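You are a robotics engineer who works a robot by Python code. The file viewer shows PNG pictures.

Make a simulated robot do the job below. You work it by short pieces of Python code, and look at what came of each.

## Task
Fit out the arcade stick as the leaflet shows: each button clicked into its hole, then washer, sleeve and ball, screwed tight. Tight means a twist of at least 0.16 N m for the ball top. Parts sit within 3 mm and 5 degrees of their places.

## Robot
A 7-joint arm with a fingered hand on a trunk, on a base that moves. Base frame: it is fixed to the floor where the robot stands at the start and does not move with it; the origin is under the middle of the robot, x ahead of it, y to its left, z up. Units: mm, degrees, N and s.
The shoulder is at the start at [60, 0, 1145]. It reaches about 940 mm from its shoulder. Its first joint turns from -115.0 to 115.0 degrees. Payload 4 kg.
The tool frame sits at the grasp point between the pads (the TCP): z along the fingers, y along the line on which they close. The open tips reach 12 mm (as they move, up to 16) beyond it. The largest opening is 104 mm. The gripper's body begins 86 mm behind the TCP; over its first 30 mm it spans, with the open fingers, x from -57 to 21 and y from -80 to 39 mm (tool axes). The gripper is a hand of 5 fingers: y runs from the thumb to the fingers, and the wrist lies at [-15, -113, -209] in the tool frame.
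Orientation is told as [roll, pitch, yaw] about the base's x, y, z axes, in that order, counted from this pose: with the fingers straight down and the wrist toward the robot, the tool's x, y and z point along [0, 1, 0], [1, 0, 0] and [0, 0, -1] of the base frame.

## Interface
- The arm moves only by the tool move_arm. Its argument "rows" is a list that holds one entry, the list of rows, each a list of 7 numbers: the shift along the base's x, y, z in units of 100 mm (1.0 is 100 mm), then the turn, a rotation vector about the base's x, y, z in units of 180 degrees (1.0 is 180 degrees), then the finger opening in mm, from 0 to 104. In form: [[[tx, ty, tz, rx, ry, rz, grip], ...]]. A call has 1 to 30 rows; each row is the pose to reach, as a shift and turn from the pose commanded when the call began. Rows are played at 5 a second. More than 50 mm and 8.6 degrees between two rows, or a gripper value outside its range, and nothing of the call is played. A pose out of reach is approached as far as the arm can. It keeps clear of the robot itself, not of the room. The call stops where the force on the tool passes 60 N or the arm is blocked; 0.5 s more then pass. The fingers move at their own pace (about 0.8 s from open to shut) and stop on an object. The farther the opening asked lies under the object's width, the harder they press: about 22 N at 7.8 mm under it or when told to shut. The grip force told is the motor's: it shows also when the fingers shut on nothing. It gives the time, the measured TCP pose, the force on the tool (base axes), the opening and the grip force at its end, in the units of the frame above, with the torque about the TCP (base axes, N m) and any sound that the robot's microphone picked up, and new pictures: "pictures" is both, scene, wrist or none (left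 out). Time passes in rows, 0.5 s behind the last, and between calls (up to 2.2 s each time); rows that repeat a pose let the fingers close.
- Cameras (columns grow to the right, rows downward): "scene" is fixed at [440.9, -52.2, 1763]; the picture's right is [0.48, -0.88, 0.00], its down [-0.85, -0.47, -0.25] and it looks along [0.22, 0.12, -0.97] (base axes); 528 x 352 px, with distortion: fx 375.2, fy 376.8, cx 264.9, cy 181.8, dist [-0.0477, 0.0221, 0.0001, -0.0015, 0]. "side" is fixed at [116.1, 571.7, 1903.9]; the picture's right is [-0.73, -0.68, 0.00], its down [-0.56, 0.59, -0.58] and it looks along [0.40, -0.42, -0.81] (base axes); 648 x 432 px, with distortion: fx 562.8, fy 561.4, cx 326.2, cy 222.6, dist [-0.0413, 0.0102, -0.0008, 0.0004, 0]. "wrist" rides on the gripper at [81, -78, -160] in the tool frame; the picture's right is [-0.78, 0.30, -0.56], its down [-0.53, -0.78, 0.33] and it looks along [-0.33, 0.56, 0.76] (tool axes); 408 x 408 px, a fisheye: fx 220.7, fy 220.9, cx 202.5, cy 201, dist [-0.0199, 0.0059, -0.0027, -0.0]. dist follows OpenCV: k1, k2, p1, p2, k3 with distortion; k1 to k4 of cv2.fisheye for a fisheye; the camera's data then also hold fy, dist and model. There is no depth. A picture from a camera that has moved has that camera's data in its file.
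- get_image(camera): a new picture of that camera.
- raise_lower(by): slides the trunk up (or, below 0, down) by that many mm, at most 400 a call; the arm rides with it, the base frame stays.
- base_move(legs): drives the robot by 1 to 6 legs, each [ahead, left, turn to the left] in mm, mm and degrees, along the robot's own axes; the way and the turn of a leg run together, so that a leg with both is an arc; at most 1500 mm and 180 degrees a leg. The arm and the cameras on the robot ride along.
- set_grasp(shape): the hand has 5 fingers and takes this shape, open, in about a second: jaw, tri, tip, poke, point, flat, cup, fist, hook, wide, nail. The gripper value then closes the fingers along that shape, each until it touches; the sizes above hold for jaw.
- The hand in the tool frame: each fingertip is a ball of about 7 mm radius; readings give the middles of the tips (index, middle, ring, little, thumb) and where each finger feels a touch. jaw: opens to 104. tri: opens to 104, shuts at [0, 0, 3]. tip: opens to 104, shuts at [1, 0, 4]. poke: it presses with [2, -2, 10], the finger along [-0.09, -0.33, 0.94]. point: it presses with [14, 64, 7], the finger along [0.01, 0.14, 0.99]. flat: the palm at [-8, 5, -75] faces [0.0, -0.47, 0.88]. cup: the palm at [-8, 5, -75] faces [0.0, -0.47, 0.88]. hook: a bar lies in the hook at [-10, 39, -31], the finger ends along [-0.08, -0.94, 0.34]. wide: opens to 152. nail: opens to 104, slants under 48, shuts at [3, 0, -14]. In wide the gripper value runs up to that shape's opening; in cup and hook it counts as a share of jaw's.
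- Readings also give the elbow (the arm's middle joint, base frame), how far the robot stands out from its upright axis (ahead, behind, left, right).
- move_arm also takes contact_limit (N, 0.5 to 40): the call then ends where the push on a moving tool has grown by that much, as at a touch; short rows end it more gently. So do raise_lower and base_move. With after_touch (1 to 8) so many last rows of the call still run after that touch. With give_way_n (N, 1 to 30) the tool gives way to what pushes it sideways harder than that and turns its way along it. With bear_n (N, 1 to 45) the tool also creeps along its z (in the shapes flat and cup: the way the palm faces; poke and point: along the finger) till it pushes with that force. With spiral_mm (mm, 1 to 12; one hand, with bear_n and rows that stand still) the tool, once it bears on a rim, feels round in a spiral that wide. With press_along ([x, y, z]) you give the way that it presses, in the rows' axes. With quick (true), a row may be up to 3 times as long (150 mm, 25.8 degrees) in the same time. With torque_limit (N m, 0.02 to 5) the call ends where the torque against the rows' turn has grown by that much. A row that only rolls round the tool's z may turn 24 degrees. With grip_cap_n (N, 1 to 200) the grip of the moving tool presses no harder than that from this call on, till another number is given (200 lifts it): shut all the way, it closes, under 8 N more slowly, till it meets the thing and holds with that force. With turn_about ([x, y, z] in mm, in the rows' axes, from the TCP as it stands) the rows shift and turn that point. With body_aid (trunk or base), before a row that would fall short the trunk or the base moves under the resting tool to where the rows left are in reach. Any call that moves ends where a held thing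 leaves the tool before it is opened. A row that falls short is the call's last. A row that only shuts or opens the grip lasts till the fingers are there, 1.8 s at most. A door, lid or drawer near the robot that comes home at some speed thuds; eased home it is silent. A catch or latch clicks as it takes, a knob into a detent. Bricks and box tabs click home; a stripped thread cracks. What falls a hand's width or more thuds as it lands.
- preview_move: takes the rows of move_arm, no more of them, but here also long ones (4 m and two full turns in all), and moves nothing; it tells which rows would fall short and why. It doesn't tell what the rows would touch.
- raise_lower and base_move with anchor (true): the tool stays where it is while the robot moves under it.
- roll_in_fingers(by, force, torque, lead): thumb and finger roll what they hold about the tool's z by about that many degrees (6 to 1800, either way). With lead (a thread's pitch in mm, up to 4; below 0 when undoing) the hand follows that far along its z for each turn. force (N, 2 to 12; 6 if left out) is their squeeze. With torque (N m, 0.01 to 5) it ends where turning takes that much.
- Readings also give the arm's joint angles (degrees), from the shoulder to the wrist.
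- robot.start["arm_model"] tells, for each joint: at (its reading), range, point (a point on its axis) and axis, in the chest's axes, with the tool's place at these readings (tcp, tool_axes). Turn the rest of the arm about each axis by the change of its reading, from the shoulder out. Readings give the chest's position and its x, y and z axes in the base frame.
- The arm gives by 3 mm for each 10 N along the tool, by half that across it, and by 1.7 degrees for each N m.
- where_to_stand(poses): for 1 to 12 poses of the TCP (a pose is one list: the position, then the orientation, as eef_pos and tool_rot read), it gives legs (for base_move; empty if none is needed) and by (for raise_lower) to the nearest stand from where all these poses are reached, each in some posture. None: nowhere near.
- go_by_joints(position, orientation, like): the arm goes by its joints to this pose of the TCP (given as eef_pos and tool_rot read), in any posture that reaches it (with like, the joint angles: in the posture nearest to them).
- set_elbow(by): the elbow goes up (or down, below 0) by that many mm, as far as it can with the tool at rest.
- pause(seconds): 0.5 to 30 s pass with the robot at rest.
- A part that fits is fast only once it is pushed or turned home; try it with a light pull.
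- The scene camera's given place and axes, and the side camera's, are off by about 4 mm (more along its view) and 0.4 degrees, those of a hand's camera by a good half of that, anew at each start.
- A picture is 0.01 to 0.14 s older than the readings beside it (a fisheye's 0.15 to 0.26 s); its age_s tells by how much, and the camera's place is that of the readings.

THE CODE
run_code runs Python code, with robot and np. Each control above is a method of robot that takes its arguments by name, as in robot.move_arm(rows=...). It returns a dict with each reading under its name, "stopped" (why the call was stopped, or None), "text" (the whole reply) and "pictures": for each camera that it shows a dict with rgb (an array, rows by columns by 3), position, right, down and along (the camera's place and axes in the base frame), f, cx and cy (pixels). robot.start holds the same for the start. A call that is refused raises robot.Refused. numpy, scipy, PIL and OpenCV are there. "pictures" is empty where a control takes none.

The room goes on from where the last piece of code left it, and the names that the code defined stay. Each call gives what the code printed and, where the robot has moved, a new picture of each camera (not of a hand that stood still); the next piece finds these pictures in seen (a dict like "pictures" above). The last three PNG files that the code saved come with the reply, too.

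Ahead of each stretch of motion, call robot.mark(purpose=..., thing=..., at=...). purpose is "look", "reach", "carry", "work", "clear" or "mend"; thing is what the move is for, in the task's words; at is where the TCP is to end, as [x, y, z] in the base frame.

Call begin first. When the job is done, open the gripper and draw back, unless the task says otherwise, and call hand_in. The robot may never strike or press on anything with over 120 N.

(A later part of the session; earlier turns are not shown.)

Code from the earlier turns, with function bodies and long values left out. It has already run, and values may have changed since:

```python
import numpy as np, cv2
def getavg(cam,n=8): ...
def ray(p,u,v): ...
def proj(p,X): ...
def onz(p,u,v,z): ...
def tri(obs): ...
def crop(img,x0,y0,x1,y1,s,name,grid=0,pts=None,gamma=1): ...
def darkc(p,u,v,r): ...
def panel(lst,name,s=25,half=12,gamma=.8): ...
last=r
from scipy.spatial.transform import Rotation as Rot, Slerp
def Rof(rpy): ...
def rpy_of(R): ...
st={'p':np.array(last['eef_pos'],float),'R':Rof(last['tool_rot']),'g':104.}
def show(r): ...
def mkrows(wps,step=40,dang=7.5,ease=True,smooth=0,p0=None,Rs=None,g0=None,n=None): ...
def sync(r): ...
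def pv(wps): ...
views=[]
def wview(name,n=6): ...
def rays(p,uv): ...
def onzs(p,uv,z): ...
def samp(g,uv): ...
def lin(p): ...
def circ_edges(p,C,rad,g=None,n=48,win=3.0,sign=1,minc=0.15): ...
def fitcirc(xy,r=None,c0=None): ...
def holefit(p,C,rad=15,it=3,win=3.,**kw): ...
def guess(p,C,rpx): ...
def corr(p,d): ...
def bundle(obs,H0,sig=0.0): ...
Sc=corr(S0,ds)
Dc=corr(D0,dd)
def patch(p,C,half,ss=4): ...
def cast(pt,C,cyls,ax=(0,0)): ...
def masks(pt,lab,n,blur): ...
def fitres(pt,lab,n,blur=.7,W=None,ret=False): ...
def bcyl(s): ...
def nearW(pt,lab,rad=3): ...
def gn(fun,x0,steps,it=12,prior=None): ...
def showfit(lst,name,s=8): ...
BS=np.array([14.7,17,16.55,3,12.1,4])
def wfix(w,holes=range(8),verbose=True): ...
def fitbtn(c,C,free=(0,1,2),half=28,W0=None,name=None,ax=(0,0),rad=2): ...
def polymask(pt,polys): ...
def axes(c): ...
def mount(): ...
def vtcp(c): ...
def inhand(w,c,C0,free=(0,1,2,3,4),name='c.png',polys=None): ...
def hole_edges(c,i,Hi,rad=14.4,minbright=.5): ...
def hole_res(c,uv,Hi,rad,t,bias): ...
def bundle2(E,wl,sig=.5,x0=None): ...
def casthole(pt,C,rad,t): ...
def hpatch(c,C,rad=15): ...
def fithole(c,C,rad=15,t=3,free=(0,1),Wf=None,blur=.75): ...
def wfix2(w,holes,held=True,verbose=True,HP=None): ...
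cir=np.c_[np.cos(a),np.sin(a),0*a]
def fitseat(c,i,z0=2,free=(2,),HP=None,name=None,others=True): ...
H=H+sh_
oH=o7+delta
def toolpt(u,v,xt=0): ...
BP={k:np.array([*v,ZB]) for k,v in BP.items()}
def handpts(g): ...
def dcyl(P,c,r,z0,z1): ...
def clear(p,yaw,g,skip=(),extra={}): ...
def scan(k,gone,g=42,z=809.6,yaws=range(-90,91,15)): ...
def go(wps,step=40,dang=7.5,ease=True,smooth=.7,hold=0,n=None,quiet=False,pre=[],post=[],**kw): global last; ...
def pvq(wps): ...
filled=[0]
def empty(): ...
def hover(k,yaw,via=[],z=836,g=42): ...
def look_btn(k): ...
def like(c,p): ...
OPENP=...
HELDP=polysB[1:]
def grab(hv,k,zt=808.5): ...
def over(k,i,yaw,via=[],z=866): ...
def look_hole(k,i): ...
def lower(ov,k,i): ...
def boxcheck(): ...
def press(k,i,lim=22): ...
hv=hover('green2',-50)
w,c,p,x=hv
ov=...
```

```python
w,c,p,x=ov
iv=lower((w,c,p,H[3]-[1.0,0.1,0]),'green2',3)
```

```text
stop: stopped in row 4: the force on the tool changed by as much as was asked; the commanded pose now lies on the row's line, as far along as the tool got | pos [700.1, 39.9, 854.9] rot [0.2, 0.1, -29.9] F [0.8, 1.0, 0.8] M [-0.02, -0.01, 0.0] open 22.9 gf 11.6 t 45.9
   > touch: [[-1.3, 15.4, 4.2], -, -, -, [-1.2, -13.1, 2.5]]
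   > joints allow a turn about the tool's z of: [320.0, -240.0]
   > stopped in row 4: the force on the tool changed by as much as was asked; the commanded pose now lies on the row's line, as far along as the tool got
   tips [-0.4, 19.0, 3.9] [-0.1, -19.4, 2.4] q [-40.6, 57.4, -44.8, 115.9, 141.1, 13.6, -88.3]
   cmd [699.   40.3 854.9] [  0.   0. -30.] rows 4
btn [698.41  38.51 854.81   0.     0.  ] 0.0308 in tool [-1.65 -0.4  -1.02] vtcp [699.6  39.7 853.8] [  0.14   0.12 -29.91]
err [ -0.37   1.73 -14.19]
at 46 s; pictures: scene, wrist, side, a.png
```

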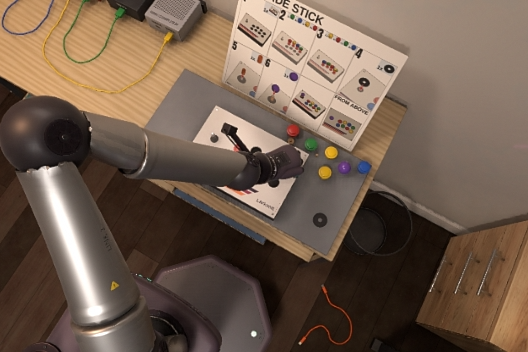

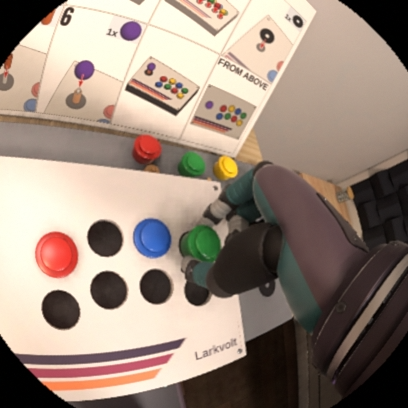

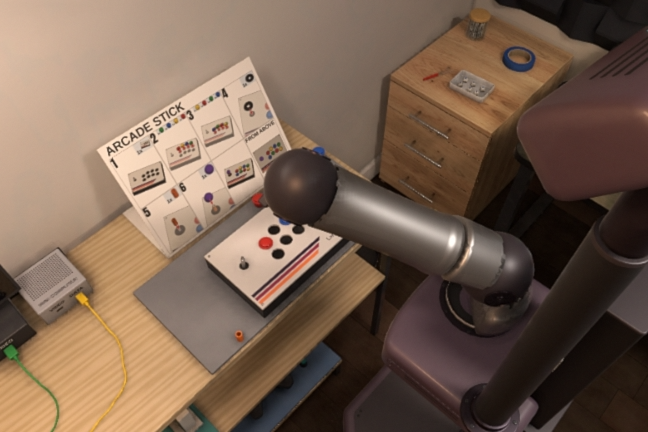

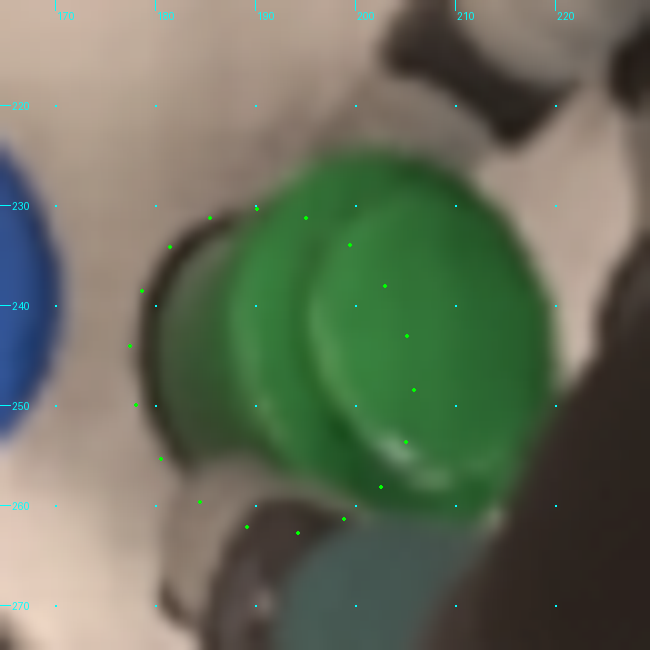

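```python
t=st['p']+[1.1,1.5,0]
r=go([(t+[0,0,.3],None,None),(t+[0,0,-6],None,None)],step=2,smooth=0,ease=False,contact_limit=4.5)
def look_in(k,i):
    w=wview(k+'i'); c=wfix2(w,[j for j in empty() if j!=i],verbose=False); p,R=vtcp(c)
    x,o=inhand(w,c,p+R@oH,free=(0,1),name=None); print('err',(H[i]-x[:3]).round(2))
    crop(w['rgb'],165,210,230,275,10,'a.png',10,gamma=.9,pts=proj(c,H[i]+15.05*cir[::2]))
look_in('green2',3)
```

```text
stop: stopped in row 5: the force on the tool changed by as much as was asked; the commanded pose now lies on the row's line, as far along as the tool got | pos [702.1, 40.9, 853.8] rot [0.2, 0.1, -29.9] F [-0.7, -0.2, 0.4] M [-0.02, -0.03, 0.0] open 26.0 gf 11.9 t 47.3
   > touch: [[-0.5, 14.3, 4.5], -, -, -, [-1.3, -14.8, 1.7]]
   > joints allow a turn about the tool's z of: [320.0, -160.0]
   > stopped in row 5: the force on the tool changed by as much as was asked; the commanded pose now lies on the row's line, as far along as the tool got
   tips [1.0, 18.1, 4.3] [0.3, -20.2, 3.1] q [-40.6, 57.5, -44.7, 115.7, 140.8, 13.4, -88.0]
   cmd [700.1  41.8 853.8] [  0.   0. -30.] rows 5
btn [698.72  38.49 853.87   0.     0.  ] 0.026 in tool [-2.13 -0.39 -1.02] vtcp [700.1  40.1 852.9] [  0.28   0.11 -30.  ]
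err [ -0.67   1.75 -13.25]
at 47 s; pictures: scene, wrist, side, a.png
```

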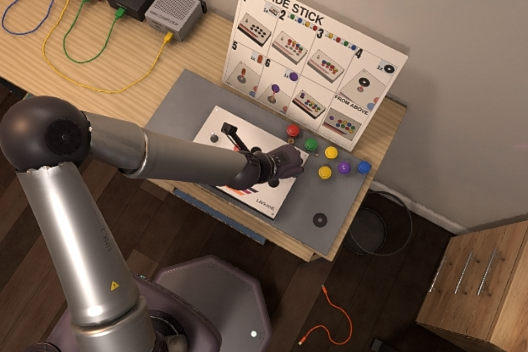

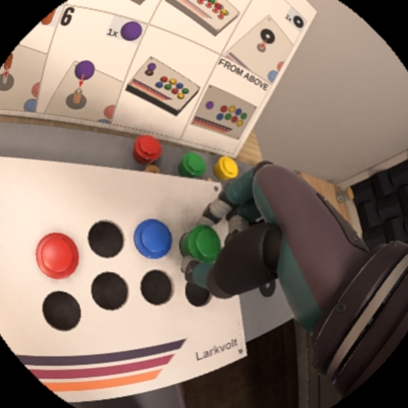

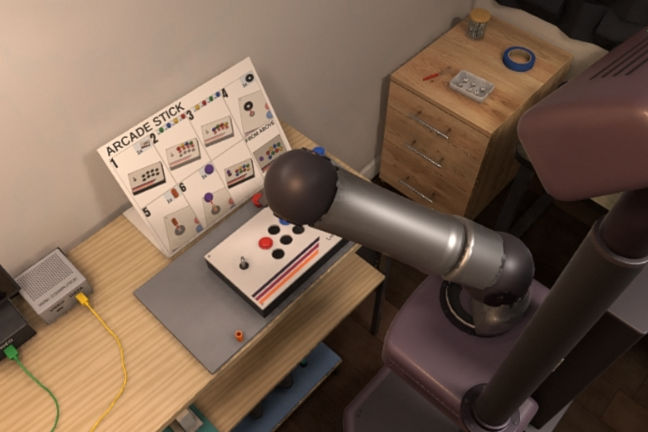

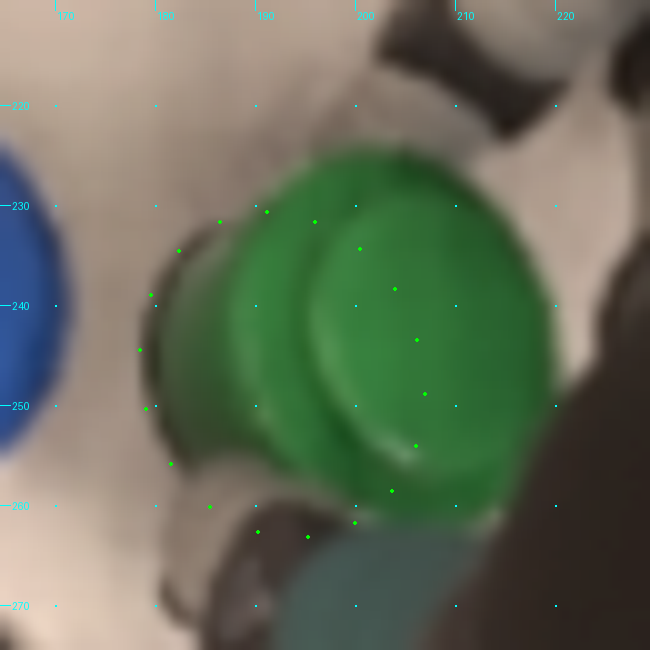

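```python
def release(k,i):
    p=st['p'].copy()
    go([([p[0],p[1],868],None,38)],pre=[38],n=2,ease=False,smooth=0)
    w=wview(k+'r'); c=wfix2(w,[j for j in empty() if j!=i],verbose=False,HP=OPENP); 
    s=fitseat(c,i,HP=OPENP); print('seat',s,fitseat(c,i,free=(0,1,2),HP=OPENP),'vtcp',vtcp(c)[0].round(1))
    crop(w['rgb'],150,205,240,285,7,'a.png',10,gamma=.9,pts=proj(c,H[i]+16.55*cir[::2]))
    return w,c,vtcp(c)[0],s
rv=release('green2',3)
print('blue seat',fitseat(rv[1],2),'red',fitseat(rv[1],0))
```

```text
stop: None | pos [701.6, 40.5, 868.2] rot [0.2, 0.1, -29.9] F [0.7, -0.8, -0.5] M [-0.02, 0.0, -0.02] open 39.4 gf 0.1 t 49.0
   > joints allow a turn about the tool's z of: [320.0, -240.0]
   tips [-0.6, 26.2, 3.7] [0.2, -26.8, 2.8] q [-40.2, 54.4, -44.3, 116.3, 138.5, 11.7, -87.8]
   cmd [700.1  41.8 868. ] [  0.   0. -30.] rows 3
seat (array([ 0.  ,  0.  , -0.16]), 0.04) (array([1.26, 2.23, 2.66]), 0.035) vtcp [699.6  40.5 866.6]
blue seat (array([0.  , 0.  , 1.14]), 0.024) red (array([0.  , 0.  , 2.41]), 0.044)
at 49 s; pictures: scene, wrist, side, a.png
```

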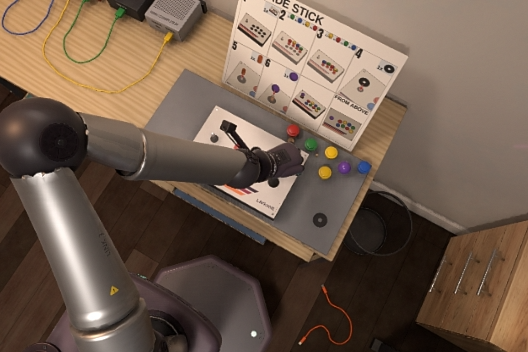

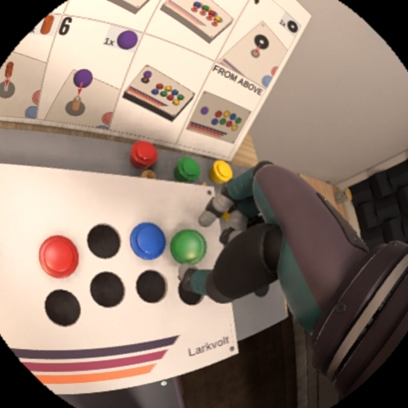

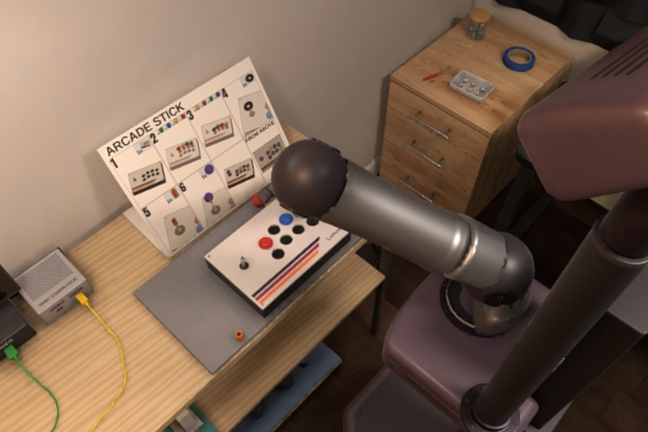

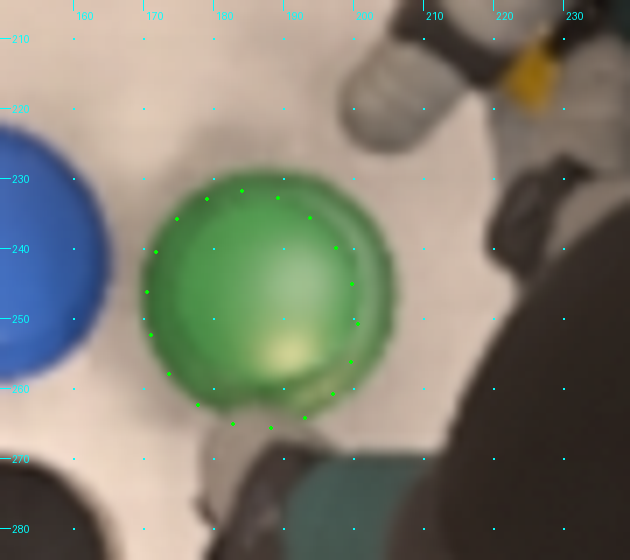

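```python
w,c,p,s=rv
Rt=vtcp(c)[1]
def fittilt(c,x0,HP,name='b.png',half=26):
    pt=patch(c,np.array(x0[:3]),half); x=np.array(x0,float)
    def cy(z):
        lab=cast(pt,z[:3],bcyl(BS),z[3:]); return lab
    for rep in range(3):
        W=nearW(pt,cy(x),3)*polymask(pt,[HP])
        y,e=gn(lambda z:fitres(pt,cy(z),7,W=W),x,[.3,.3,.3,1,1],6); x=y
    showfit([(pt,fitres(pt,cy(x),7,W=W,ret=True)[1]*W[...,None])],name,10); return x,e
for t in (25,35):
    ax=-t*Rt[:,1]; 
    x,e=fittilt(c,[*(H[3]+[1,2,7]),ax[0],ax[1]],OPENP); print(x.round(1),e,'axis',Rot.from_rotvec(np.radians([x[3],x[4],0])).apply([0,0,1]).round(2),(x[:3]-H[3]).round(1))
Dn=getavg('side',6);Sn=getavg('scene',6)
panel([(Dn,*proj(Dc,H[3])),(Sn,*proj(Sc,H[3]))],'c.png',14,20)
```

```text
[698.3  44.9 852.6 -19.7   4. ] 0.03434998683445829 axis [0.07 0.34 0.94] [ 0.2  4.6 11.9]
[698.4  45.1 852.9 -30.4  15. ] 0.03453265059256148 axis [0.25 0.5  0.83] [ 0.4  4.9 12.3]
at 49 s; pictures: b.png, c.png
```

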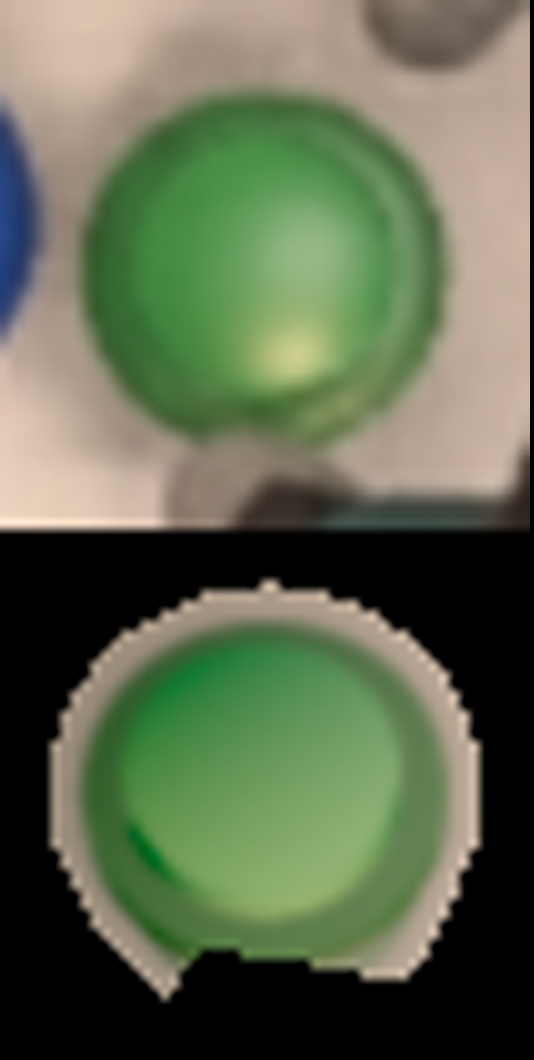

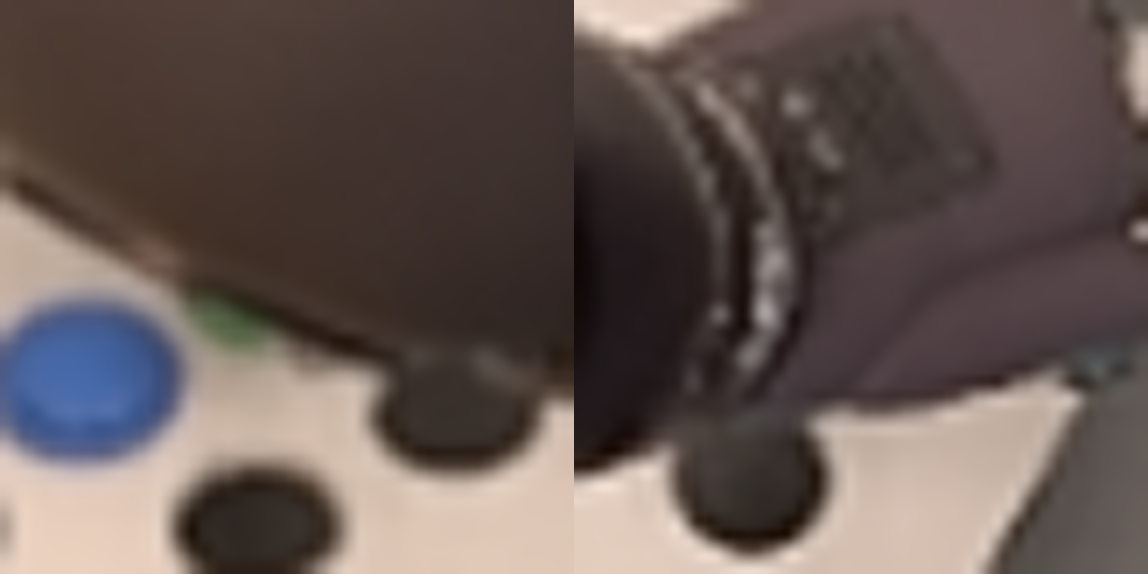

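```python
pt=patch(c,H[3]+[1,2,8],26)
def tiltpose(q):
    az=np.radians(q[2]); t=q[3]; return np.array([q[0],q[1],H[3,2]+16.55*np.sin(np.radians(t))]),(-t*np.sin(az),t*np.cos(az))
# silhouette-only fit (the highlights on the top spoil the shading fit)
def silres(q,W):
    C,ax=tiltpose(q); lab=cast(pt,C,bcyl(BS),ax); lab=np.where(lab>=3,1,0)
    M=masks(pt,lab,2,.7)[...,1]; return ((M-G)*W).ravel()
im=pt['img']; gr=(im[...,1]-im[...,0])/im.sum(2); G=np.clip((gr+.045)/(.10+.045),0,1); G=np.clip((G-.15)/.7,0,1)
W=polymask(pt,[OPENP,[(150,215),(167,225),(168,262),(150,262)]])
for az in (50,65,80,95,110):
    f=lambda y:silres([y[0],y[1],az,28.5],W)*.1
    y,e=gn(f,H[3,:2]+[1,2],[.3,.3],6); print(az,(y-H[3,:2]).round(2),np.degrees(np.arctan2(*(y-H[3,:2])[::-1])).round(),round(e,5))
q=[*y,65,28.5]
outs=[]
for az in (60,75,90):
    y,e=gn(lambda y:silres([y[0],y[1],az,28.5],W)*.1,H[3,:2]+[1,2],[.3,.3],6)
    C,ax=tiltpose([*y,az,28.5]); Rm=Rot.from_rotvec(np.radians([*ax,0])).as_matrix()
    outs.append(np.vstack([proj(c,C+(16.55*cir+[0,0,3])@Rm.T),proj(c,C+(12.1*cir+[0,0,7])@Rm.T)]))
for nm,o_ in zip('abc',outs): crop(w['rgb'],162,222,214,272,12,nm+'.png',10,pts=o_)
```

```text
50 [1.  2.5] 68.0 0.01173
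65 [0.75 2.57] 74.0 0.00895
80 [0.61 2.61] 77.0 0.00768
95 [0.61 2.65] 77.0 0.00732
110 [0.79 2.7 ] 74.0 0.00734
at 49 s; pictures: a.png, b.png, c.png
```

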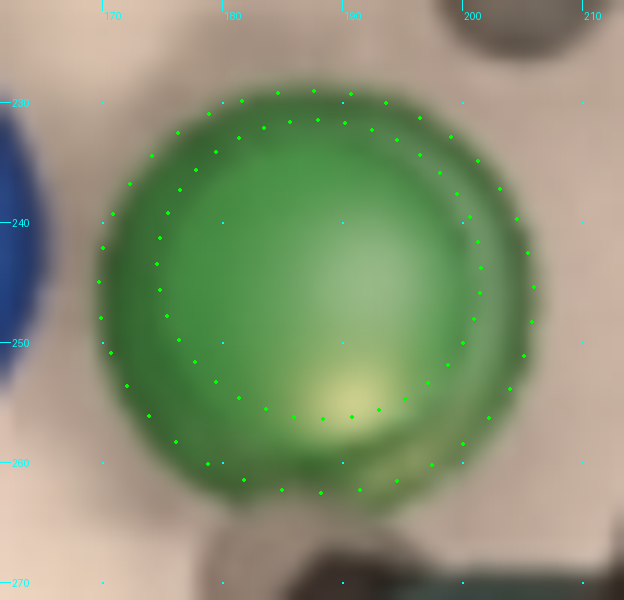

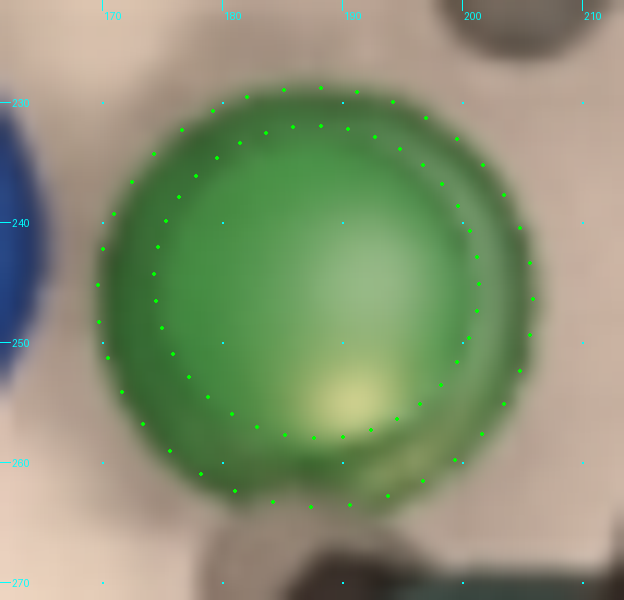

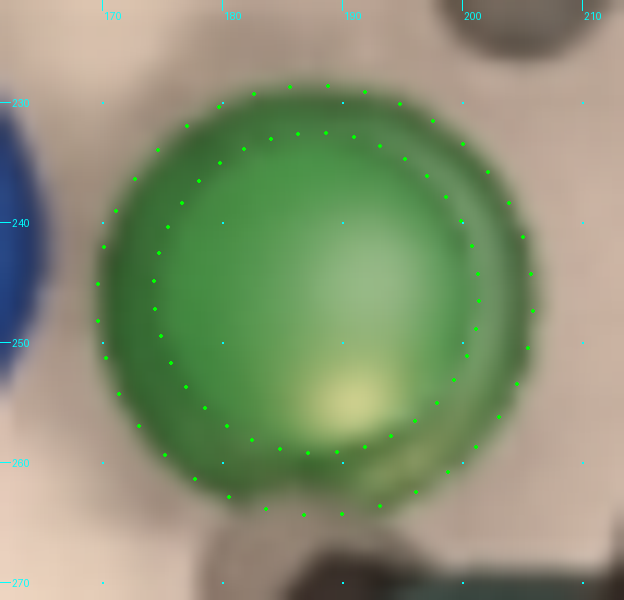

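```python
robot.mark(purpose='mend',thing='green button',at=[699,45,852])
az=np.radians(80); axv=np.array([-np.sin(az),np.cos(az),0])
Rg=Rot.from_rotvec(np.radians(27)*axv).as_matrix()@Rof([0,0,-10]); print(rpy_of(Rg),-Rg[:,2])
off=st['p']-p
tg=np.array([698.9,44.6,852.1])
wps=[(tg+off+[0,0,9],Rg,41)]
if pvq(wps):
    go(wps)
    w=wview('gt'); c=wfix2(w,[j for j in empty() if j!=3],HP=OPENP); p,R=vtcp(c); print(p.round(1),rpy_of(R).round(1))
    C,ax=tiltpose([698.64,42.85,80,28.5]); Rm=Rot.from_rotvec(np.radians([*ax,0])).as_matrix()
    x,e=fitbtn(c,C,free=(0,1,3,4),ax=ax,name='b.png',W0=lambda pt:polymask(pt,[OPENP])); print(x.round(1),C,ax,e)
    crop(w['rgb'],150,195,250,295,9,'a.png',10,pts=np.vstack([proj(c,C+(16.55*cir+[0,0,3])@Rm.T),proj(c,C+(12.1*cir+[0,0,7])@Rm.T)]))
```

```text
[-27.   0. -10.] [0.07883462 0.44709336 0.89100652]
preview: every row is in reach
stop: None | pos [699.4, 43.9, 862.3] rot [-27.1, 0.0, -10.1] F [0.3, 0.1, 0.1] M [0.01, -0.03, -0.01] open 41.4 gf 0.0 t 50.8
   > joints allow a turn about the tool's z of: [320.0, -230.0]
   tips [0.4, 27.3, 3.8] [-0.6, -28.8, 2.6] q [-53.4, 63.9, -50.2, 112.4, 128.6, 1.7, -95.3]
   cmd [699.4  45.9 862.5] [-27.   0. -10.] rows 6
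  hole 1 [1.92 0.33] 0.023 1.0
  hole 4 [1.76 0.08] 0.027 1.0
  hole 5 [1.96 0.11] 0.022 1.0
  hole 6 [2.1  0.04] 0.022 1.0
  hole 7 [2.21 0.06] 0.015 0.67
wfix2 5 [-0.32  1.39 -0.55 -0.19 -0.01  0.06] 0.7
[698.4  45.7 862.1] [-27.1   0.  -10.2]
[698.6  42.  848.5 -32.2  -1. ] [698.64        42.85       848.51607547] (-28.067020960847927, 4.948973063507517) 0.03214606940751274
at 51 s; pictures: scene, wrist, side, b.png, a.png
```

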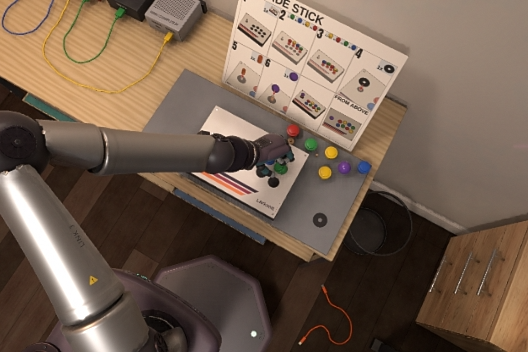

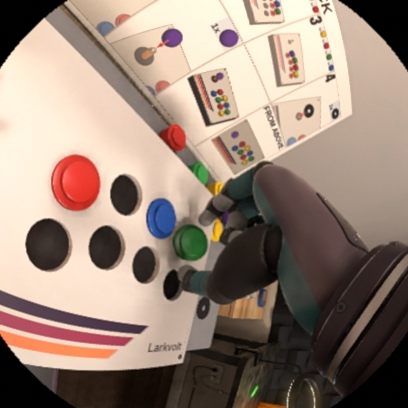

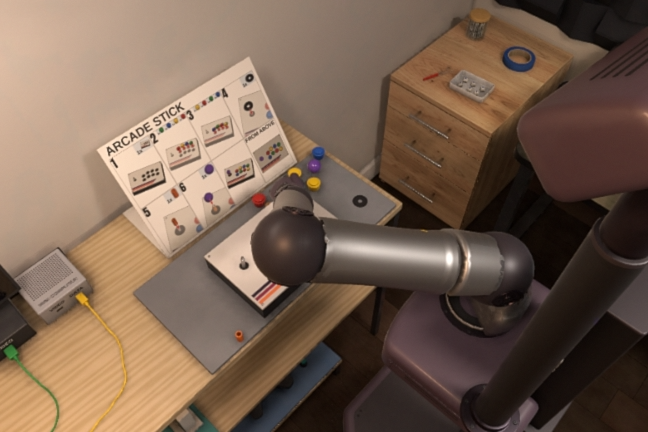

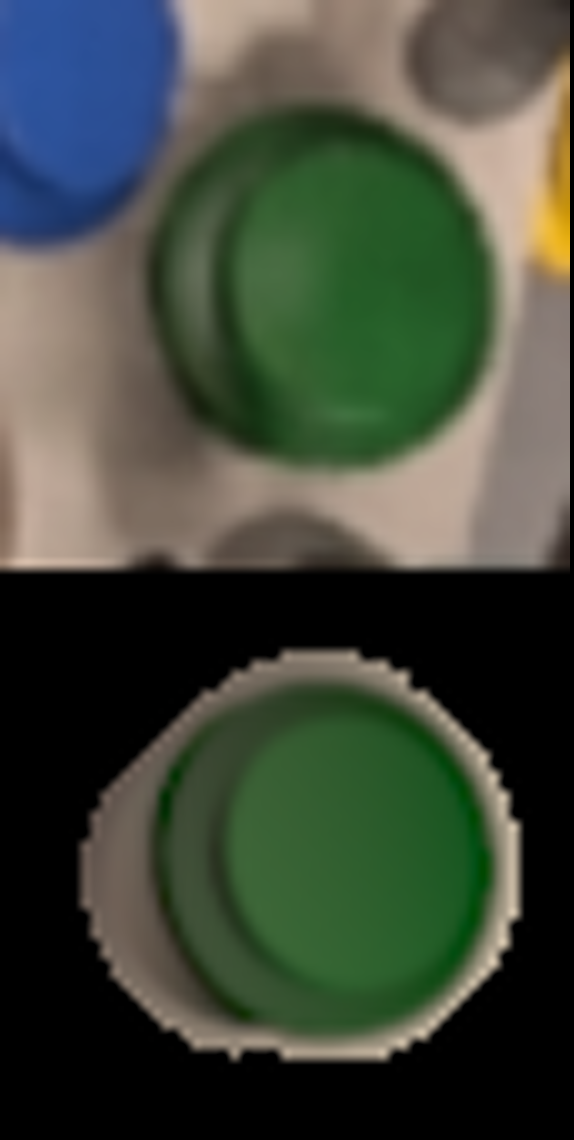

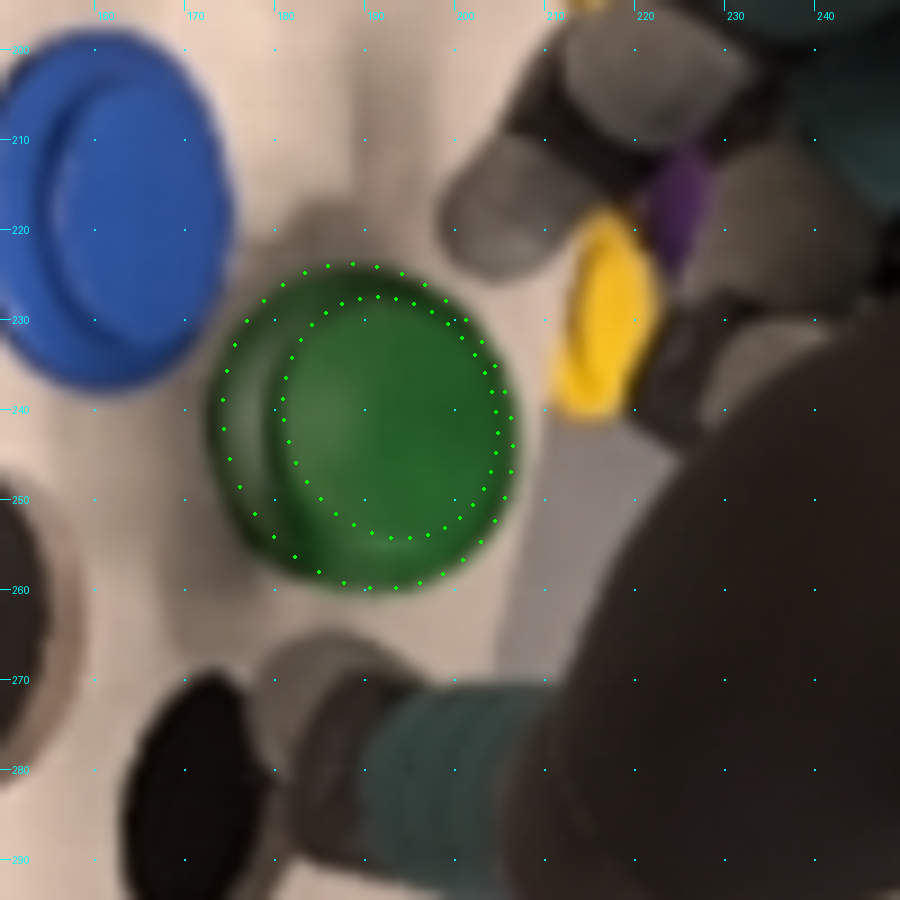

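```python
t=st['p']+[.5,-1.9,0]
r=go([(t+[0,0,-5],None,None),(t+[0,0,-13],None,None)],step=3.5,smooth=0,ease=False,contact_limit=3)
w=wview('gt2'); c=wfix2(w,[j for j in empty() if j!=3],HP=OPENP,verbose=False); p,R=vtcp(c); print(p.round(1),rpy_of(R).round(1),'flange underside in tool',(R.T@(C-p)).round(1))
crop(w['rgb'],150,195,250,295,7,'a.png',10)
```

```text
stop: stopped in row 4: the force on the tool changed by as much as was asked; the commanded pose now lies on the row's line, as far along as the tool got | pos [700.2, 45.1, 853.9] rot [-27.0, -0.1, -10.0] F [-0.3, -0.4, 1.7] M [-0.02, 0.01, -0.03] open 39.8 gf 0.1 t 52.3
   > touch: [[2.5, 30.3, 11.6], -, -, -, -]
   > joints allow a turn about the tool's z of: [320.0, -230.0]
   > stopped in row 4: the force on the tool changed by as much as was asked; the commanded pose now lies on the row's line, as far along as the tool got
   tips [0.4, 27.3, 3.8] [-0.6, -28.8, 2.6] q [-53.7, 66.1, -50.8, 112.0, 129.0, 3.0, -94.0]
   cmd [699.9  44.  853.9] [-27.  -0. -10.] rows 4
[699.7  44.2 853.3] [-27.   -0.1 -10.1] flange underside in tool [ 0.8 -0.9  4.9]
at 52 s; pictures: scene, wrist, side, a.png
```

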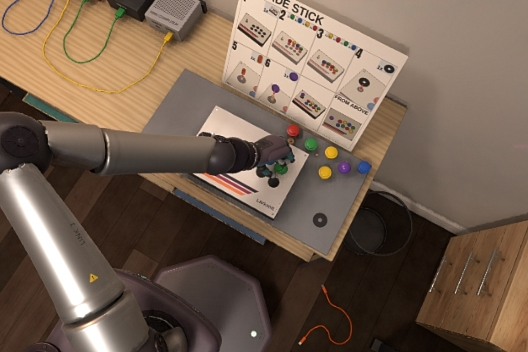

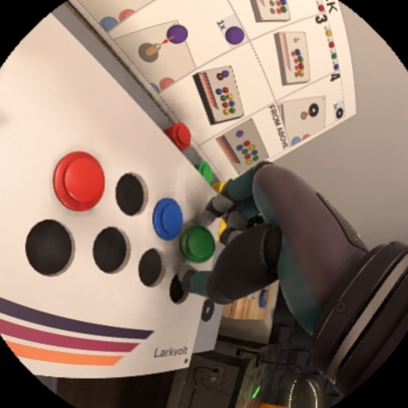

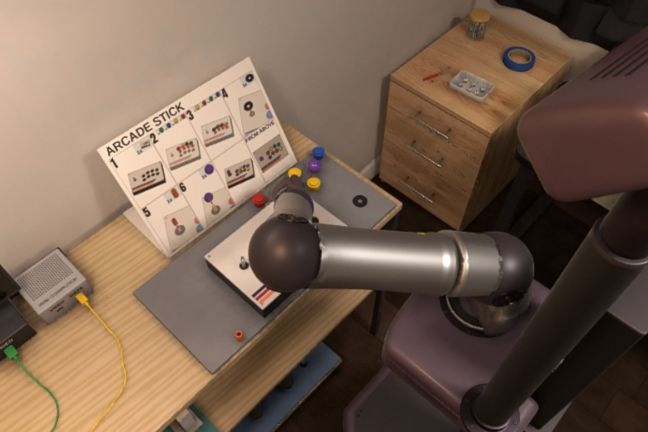

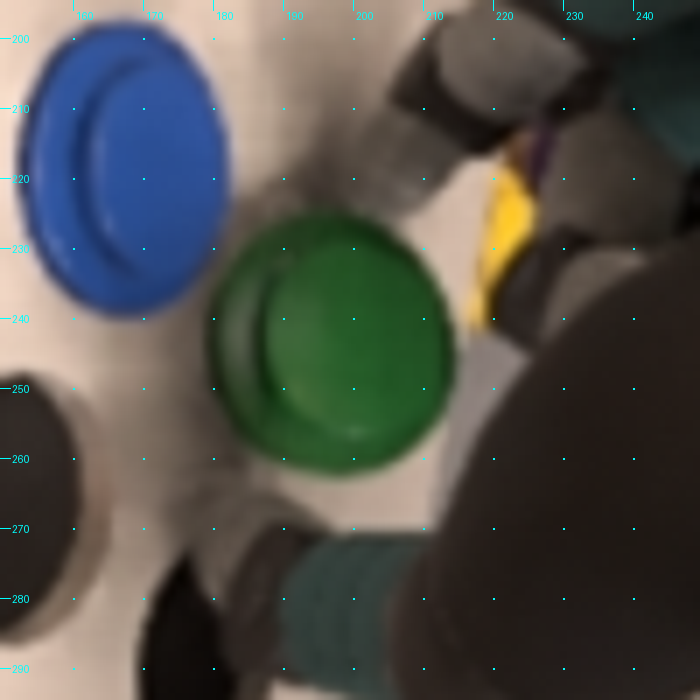

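```python
r=go([(st['p']+[-.8,0,-.5],None,40)],post=[20],grip_cap_n=10)
w=wview('gt3'); c=wfix2(w,[j for j in empty() if j!=3],verbose=False); p,R=vtcp(c); print(p.round(1),rpy_of(R).round(1))
HP2=[(194,222),(199,228),(205,230),(211,228),(216,222),(205,208)]
x,e=fitbtn(c,C,free=(0,1,2,3,4),ax=ax,name='b.png',W0=lambda pt:polymask(pt,HELDP+[HP2])); print(x.round(1),e,(R.T@(x[:3]-p)).round(1))
crop(w['rgb'],150,195,250,295,7,'a.png',10,gamma=.8)
```

```text
stop: None | pos [699.3, 43.1, 852.8] rot [-27.1, -0.3, -10.1] F [0.8, -0.9, 3.0] M [-0.01, -0.11, 0.02] open 29.5 gf 9.9 t 53.7
   > touch: [[0.5, 18.9, 4.8], -, -, -, [0.5, -16.4, 1.8]]
   > joints allow a turn about the tool's z of: [320.0, -230.0]
   tips [-0.6, 19.7, 2.2] [-0.3, -21.8, 3.8] q [-53.9, 66.5, -51.1, 112.1, 129.2, 3.3, -93.8]
   cmd [699.1  44.  853.4] [-27.  -0. -10.] rows 2
[698.9  43.  853.1] [-27.1  -0.2 -10.2]
[697.   46.8 852.  -29.8   4.6] 0.02989496520218867 [ 3.6 -2.5 -0.6]
at 54 s; pictures: scene, wrist, side, b.png, a.png
```

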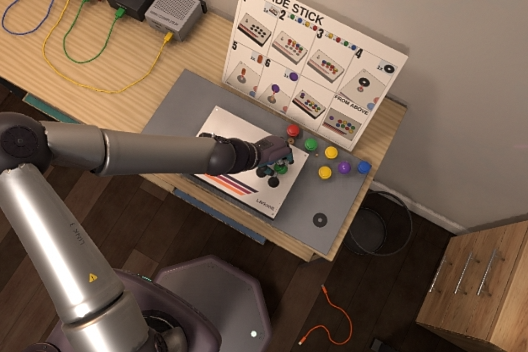

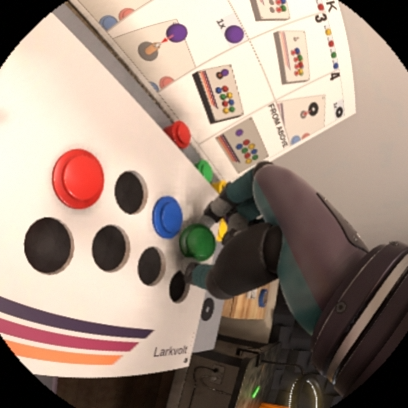

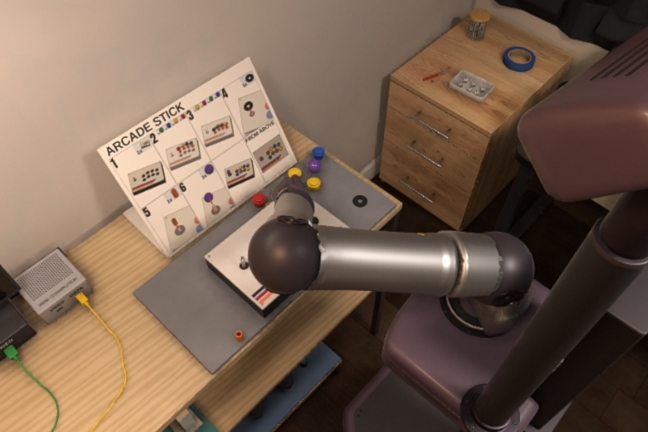

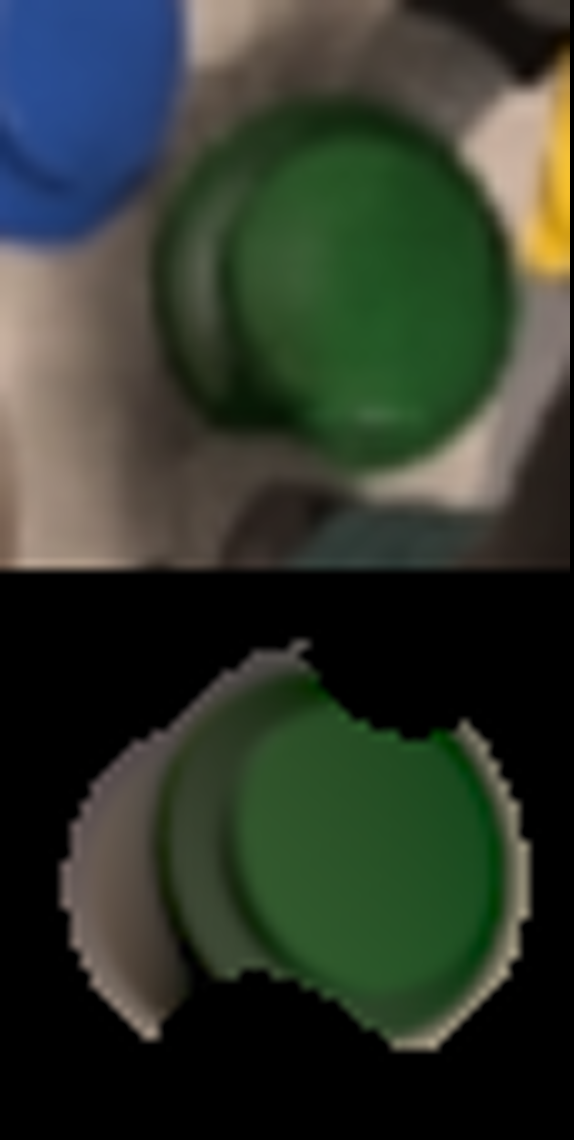

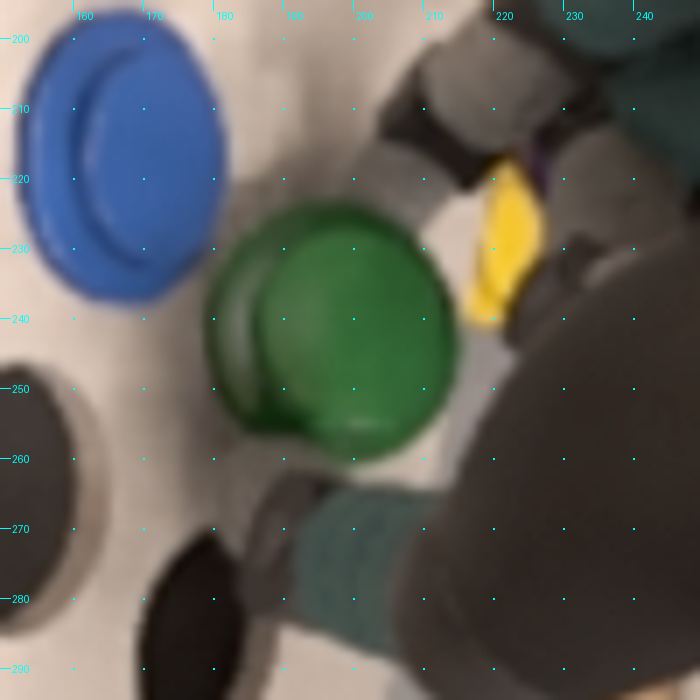

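```python
robot.mark(purpose='mend',thing='green button',at=[698,40,872])
p0=st['p'].copy()
r=go([(p0+14*np.array([.08,.45,.89]),None,None),([698.3,43,877],[-12,0,-10],None),([698.3,40.5,873],[0,0,-10],None)],step=10,smooth=.6)
w=wview('gu'); c=wfix2(w,[j for j in empty() if j!=3]); p,R=vtcp(c)
for zt in (2.5,4):
    x,o=inhand(w,c,p+R@[0,0,zt],free=(0,1),name=None)
    x,o=inhand(w,c,p+R@[0,0,zt],free=(0,1,3,4),name='b.png')
x,o=inhand(w,c,p+R@[0,0,zt],free=(0,1,2,3,4),name=None)
crop(w['rgb'],150,195,250,295,9,'a.png',10,gamma=.8,pts=proj(c,H[3]+15.05*cir))
```

```text
stop: None | pos [698.6, 38.9, 873.8] rot [0.1, 0.0, -10.0] F [-0.2, 0.2, 0.3] M [0.02, 0.03, 0.01] open 30.0 gf 4.2 t 55.6
   > touch: [[-0.2, 17.3, 2.1], -, -, -, [0.0, -16.2, 1.5]]
   > joints allow a turn about the tool's z of: [340.0, -220.0]
   tips [-0.1, 21.4, 3.9] [0.7, -21.7, 2.3] q [-39.9, 57.7, -51.7, 118.5, 130.5, 32.3, -96.9]
   cmd [698.3  40.5 873. ] [  0.   0. -10.] rows 7
  hole 1 [1.84 0.52] 0.02 1.0
  hole 4 [1.14 0.69] 0.033 1.0
  hole 5 [1.28 0.38] 0.021 1.0
  hole 6 [ 1.4  -0.02] 0.021 1.0
  hole 7 [ 1.42 -0.17] 0.019 0.83
wfix2 5 [-0.59  1.42  0.85 -0.09  0.    0.03] 1.4
btn [699.68  39.78 869.19   0.     0.  ] 0.0444 in tool [0.93 1.11 2.5 ] vtcp [698.4  39.1 871.7] [  0.08   0.1  -10.11]
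btn [699.16  39.95 869.19   0.93  -6.27] 0.0463 in tool [1.01 0.57 2.5 ] vtcp [698.4  39.1 871.7] [  0.08   0.1  -10.11]
btn [700.24  38.71 867.69   0.     0.  ] 0.0387 in tool [-0.02  1.86  4.  ] vtcp [698.4  39.1 871.7] [  0.08   0.1  -10.11]
btn [699.56  39.07 867.69  -0.13  -7.68] 0.0447 in tool [0.21 1.12 4.  ] vtcp [698.4  39.1 871.7] [  0.08   0.1  -10.11]
btn [698.82  40.28 869.67   1.1   -6.88] 0.0451 in tool [1.28 0.18 2.02] vtcp [698.4  39.1 871.7] [  0.08   0.1  -10.11]
at 56 s; pictures: scene, wrist, side, b.png, a.png
```

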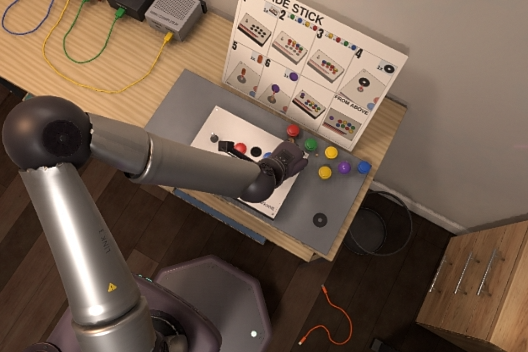

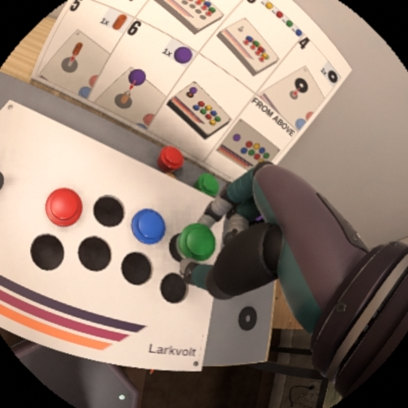

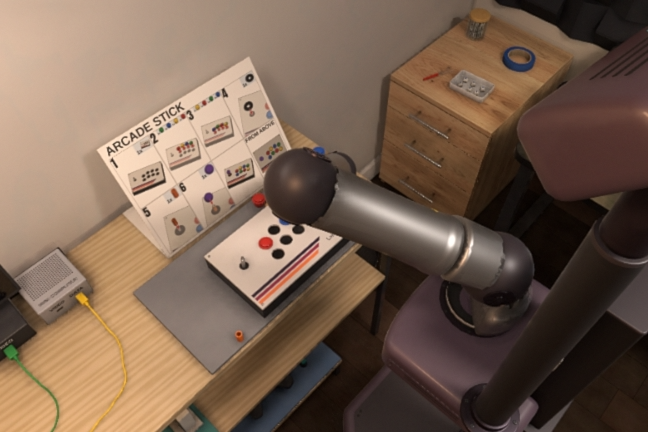

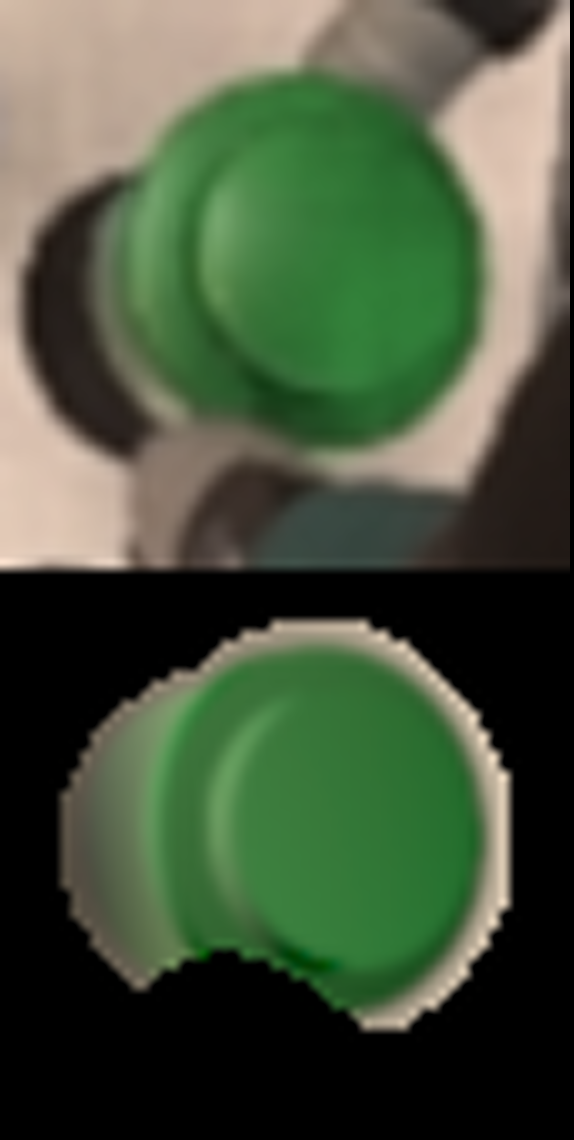

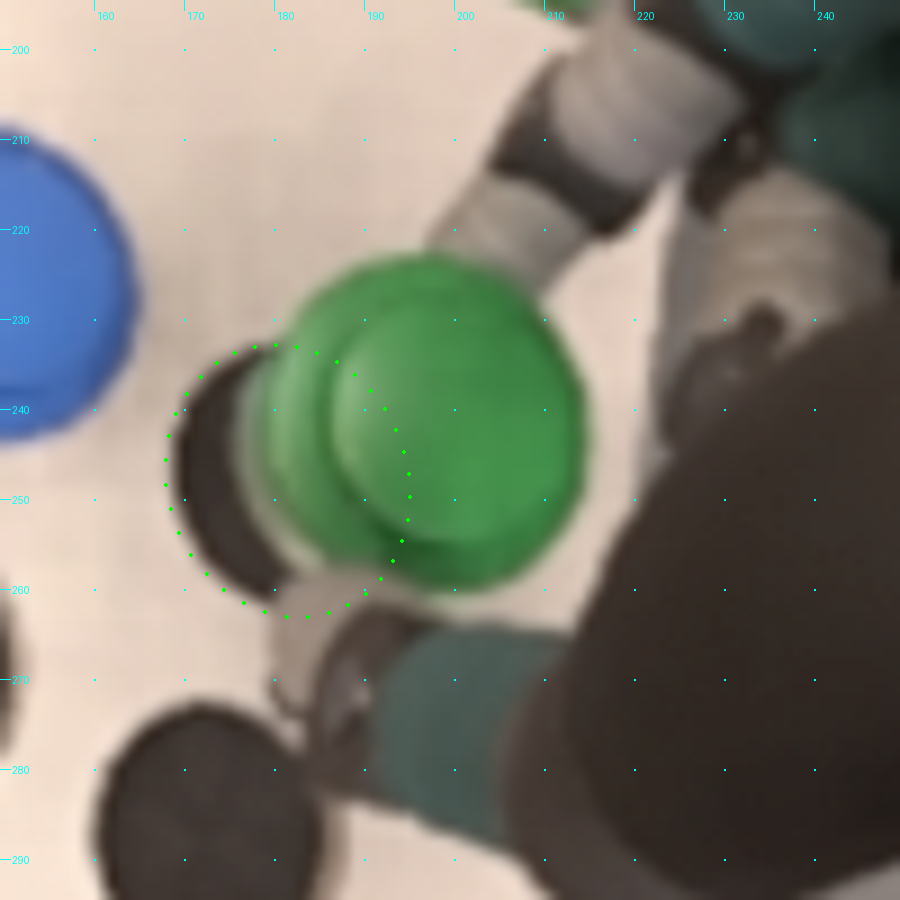

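```python
def holelab(pt,c,i): return casthole(pt,H[i],15.05,4.2)
def fit2(c,i,x0,free,name=None,polys=None,it=8):
    """button over hole i, the hole being part of the rendered picture"""
    polys=HELDP if polys is None else polys
    pt=patch(c,np.array(x0[:3])-[0,0,4],28); x=np.array(x0,float); free=list(free); hl=holelab(pt,c,i)
    def L(z):
        lab=cast(pt,z[:3],bcyl(BS),z[3:]); return np.where(lab>0,lab,np.where(hl>0,7,0))
    for rep in range(2):
        W=nearW(pt,cast(pt,x[:3],bcyl(BS),x[3:]),3)*polymask(pt,polys)
        def f(y):
            z=x.copy(); z[free]=y; return fitres(pt,L(z),8,W=W)
        y,e=gn(f,x[free],np.array([.3,.3,.3,1,1])[free],it); x[free]=y
    if name: showfit([(pt,fitres(pt,L(x),8,W=W,ret=True)[1]*W[...,None])],name,9)
    return x,e*np.sqrt(W.size/W.sum())
IDX=[(195,221),(201,222),(207,226),(211,229),(219,222),(205,208)]
res=[]
for t in (0,8,15):
    a_=t*np.array([-np.sin(az),np.cos(az)])
    x,e=fit2(c,3,[*(p+R@[1,0,3]),*a_],(0,1,3,4),polys=HELDP+[IDX]); print(t,x.round(1),round(e,4),(R.T@(x[:3]-p)).round(1)); res.append((e,x))
x=min(res,key=lambda q:q[0])[1]
x,e=fit2(c,3,x,(0,1,2,3,4),polys=HELDP+[IDX],name='b.png'); print(x.round(1),round(e,4),(R.T@(x[:3]-p)).round(1))
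Rm=Rot.from_rotvec(np.radians([*x[3:],0])).as_matrix()
crop(w['rgb'],165,215,225,270,14,'a.png',10,pts=np.vstack([proj(c,x[:3]+(r_*cir+[0,0,z_])@Rm.T) for r_,z_ in ((16.55,3),(12.1,7),(14.7,-17))]))
```

```text
0 [699.2  39.8 868.7  -2.6  -4.3] 0.0432 [0.9 0.6 3. ]
8 [699.4  39.8 868.7  -3.3  -2.6] 0.0426 [0.9 0.8 3. ]
15 [698.8  40.7 868.7 -11.3  -5.3] 0.0459 [1.7 0.1 3. ]
[699.7  39.4 868.   -3.8  -1.9] 0.0431 [0.5 1.2 3.6]
at 56 s; pictures: b.png, a.png
```

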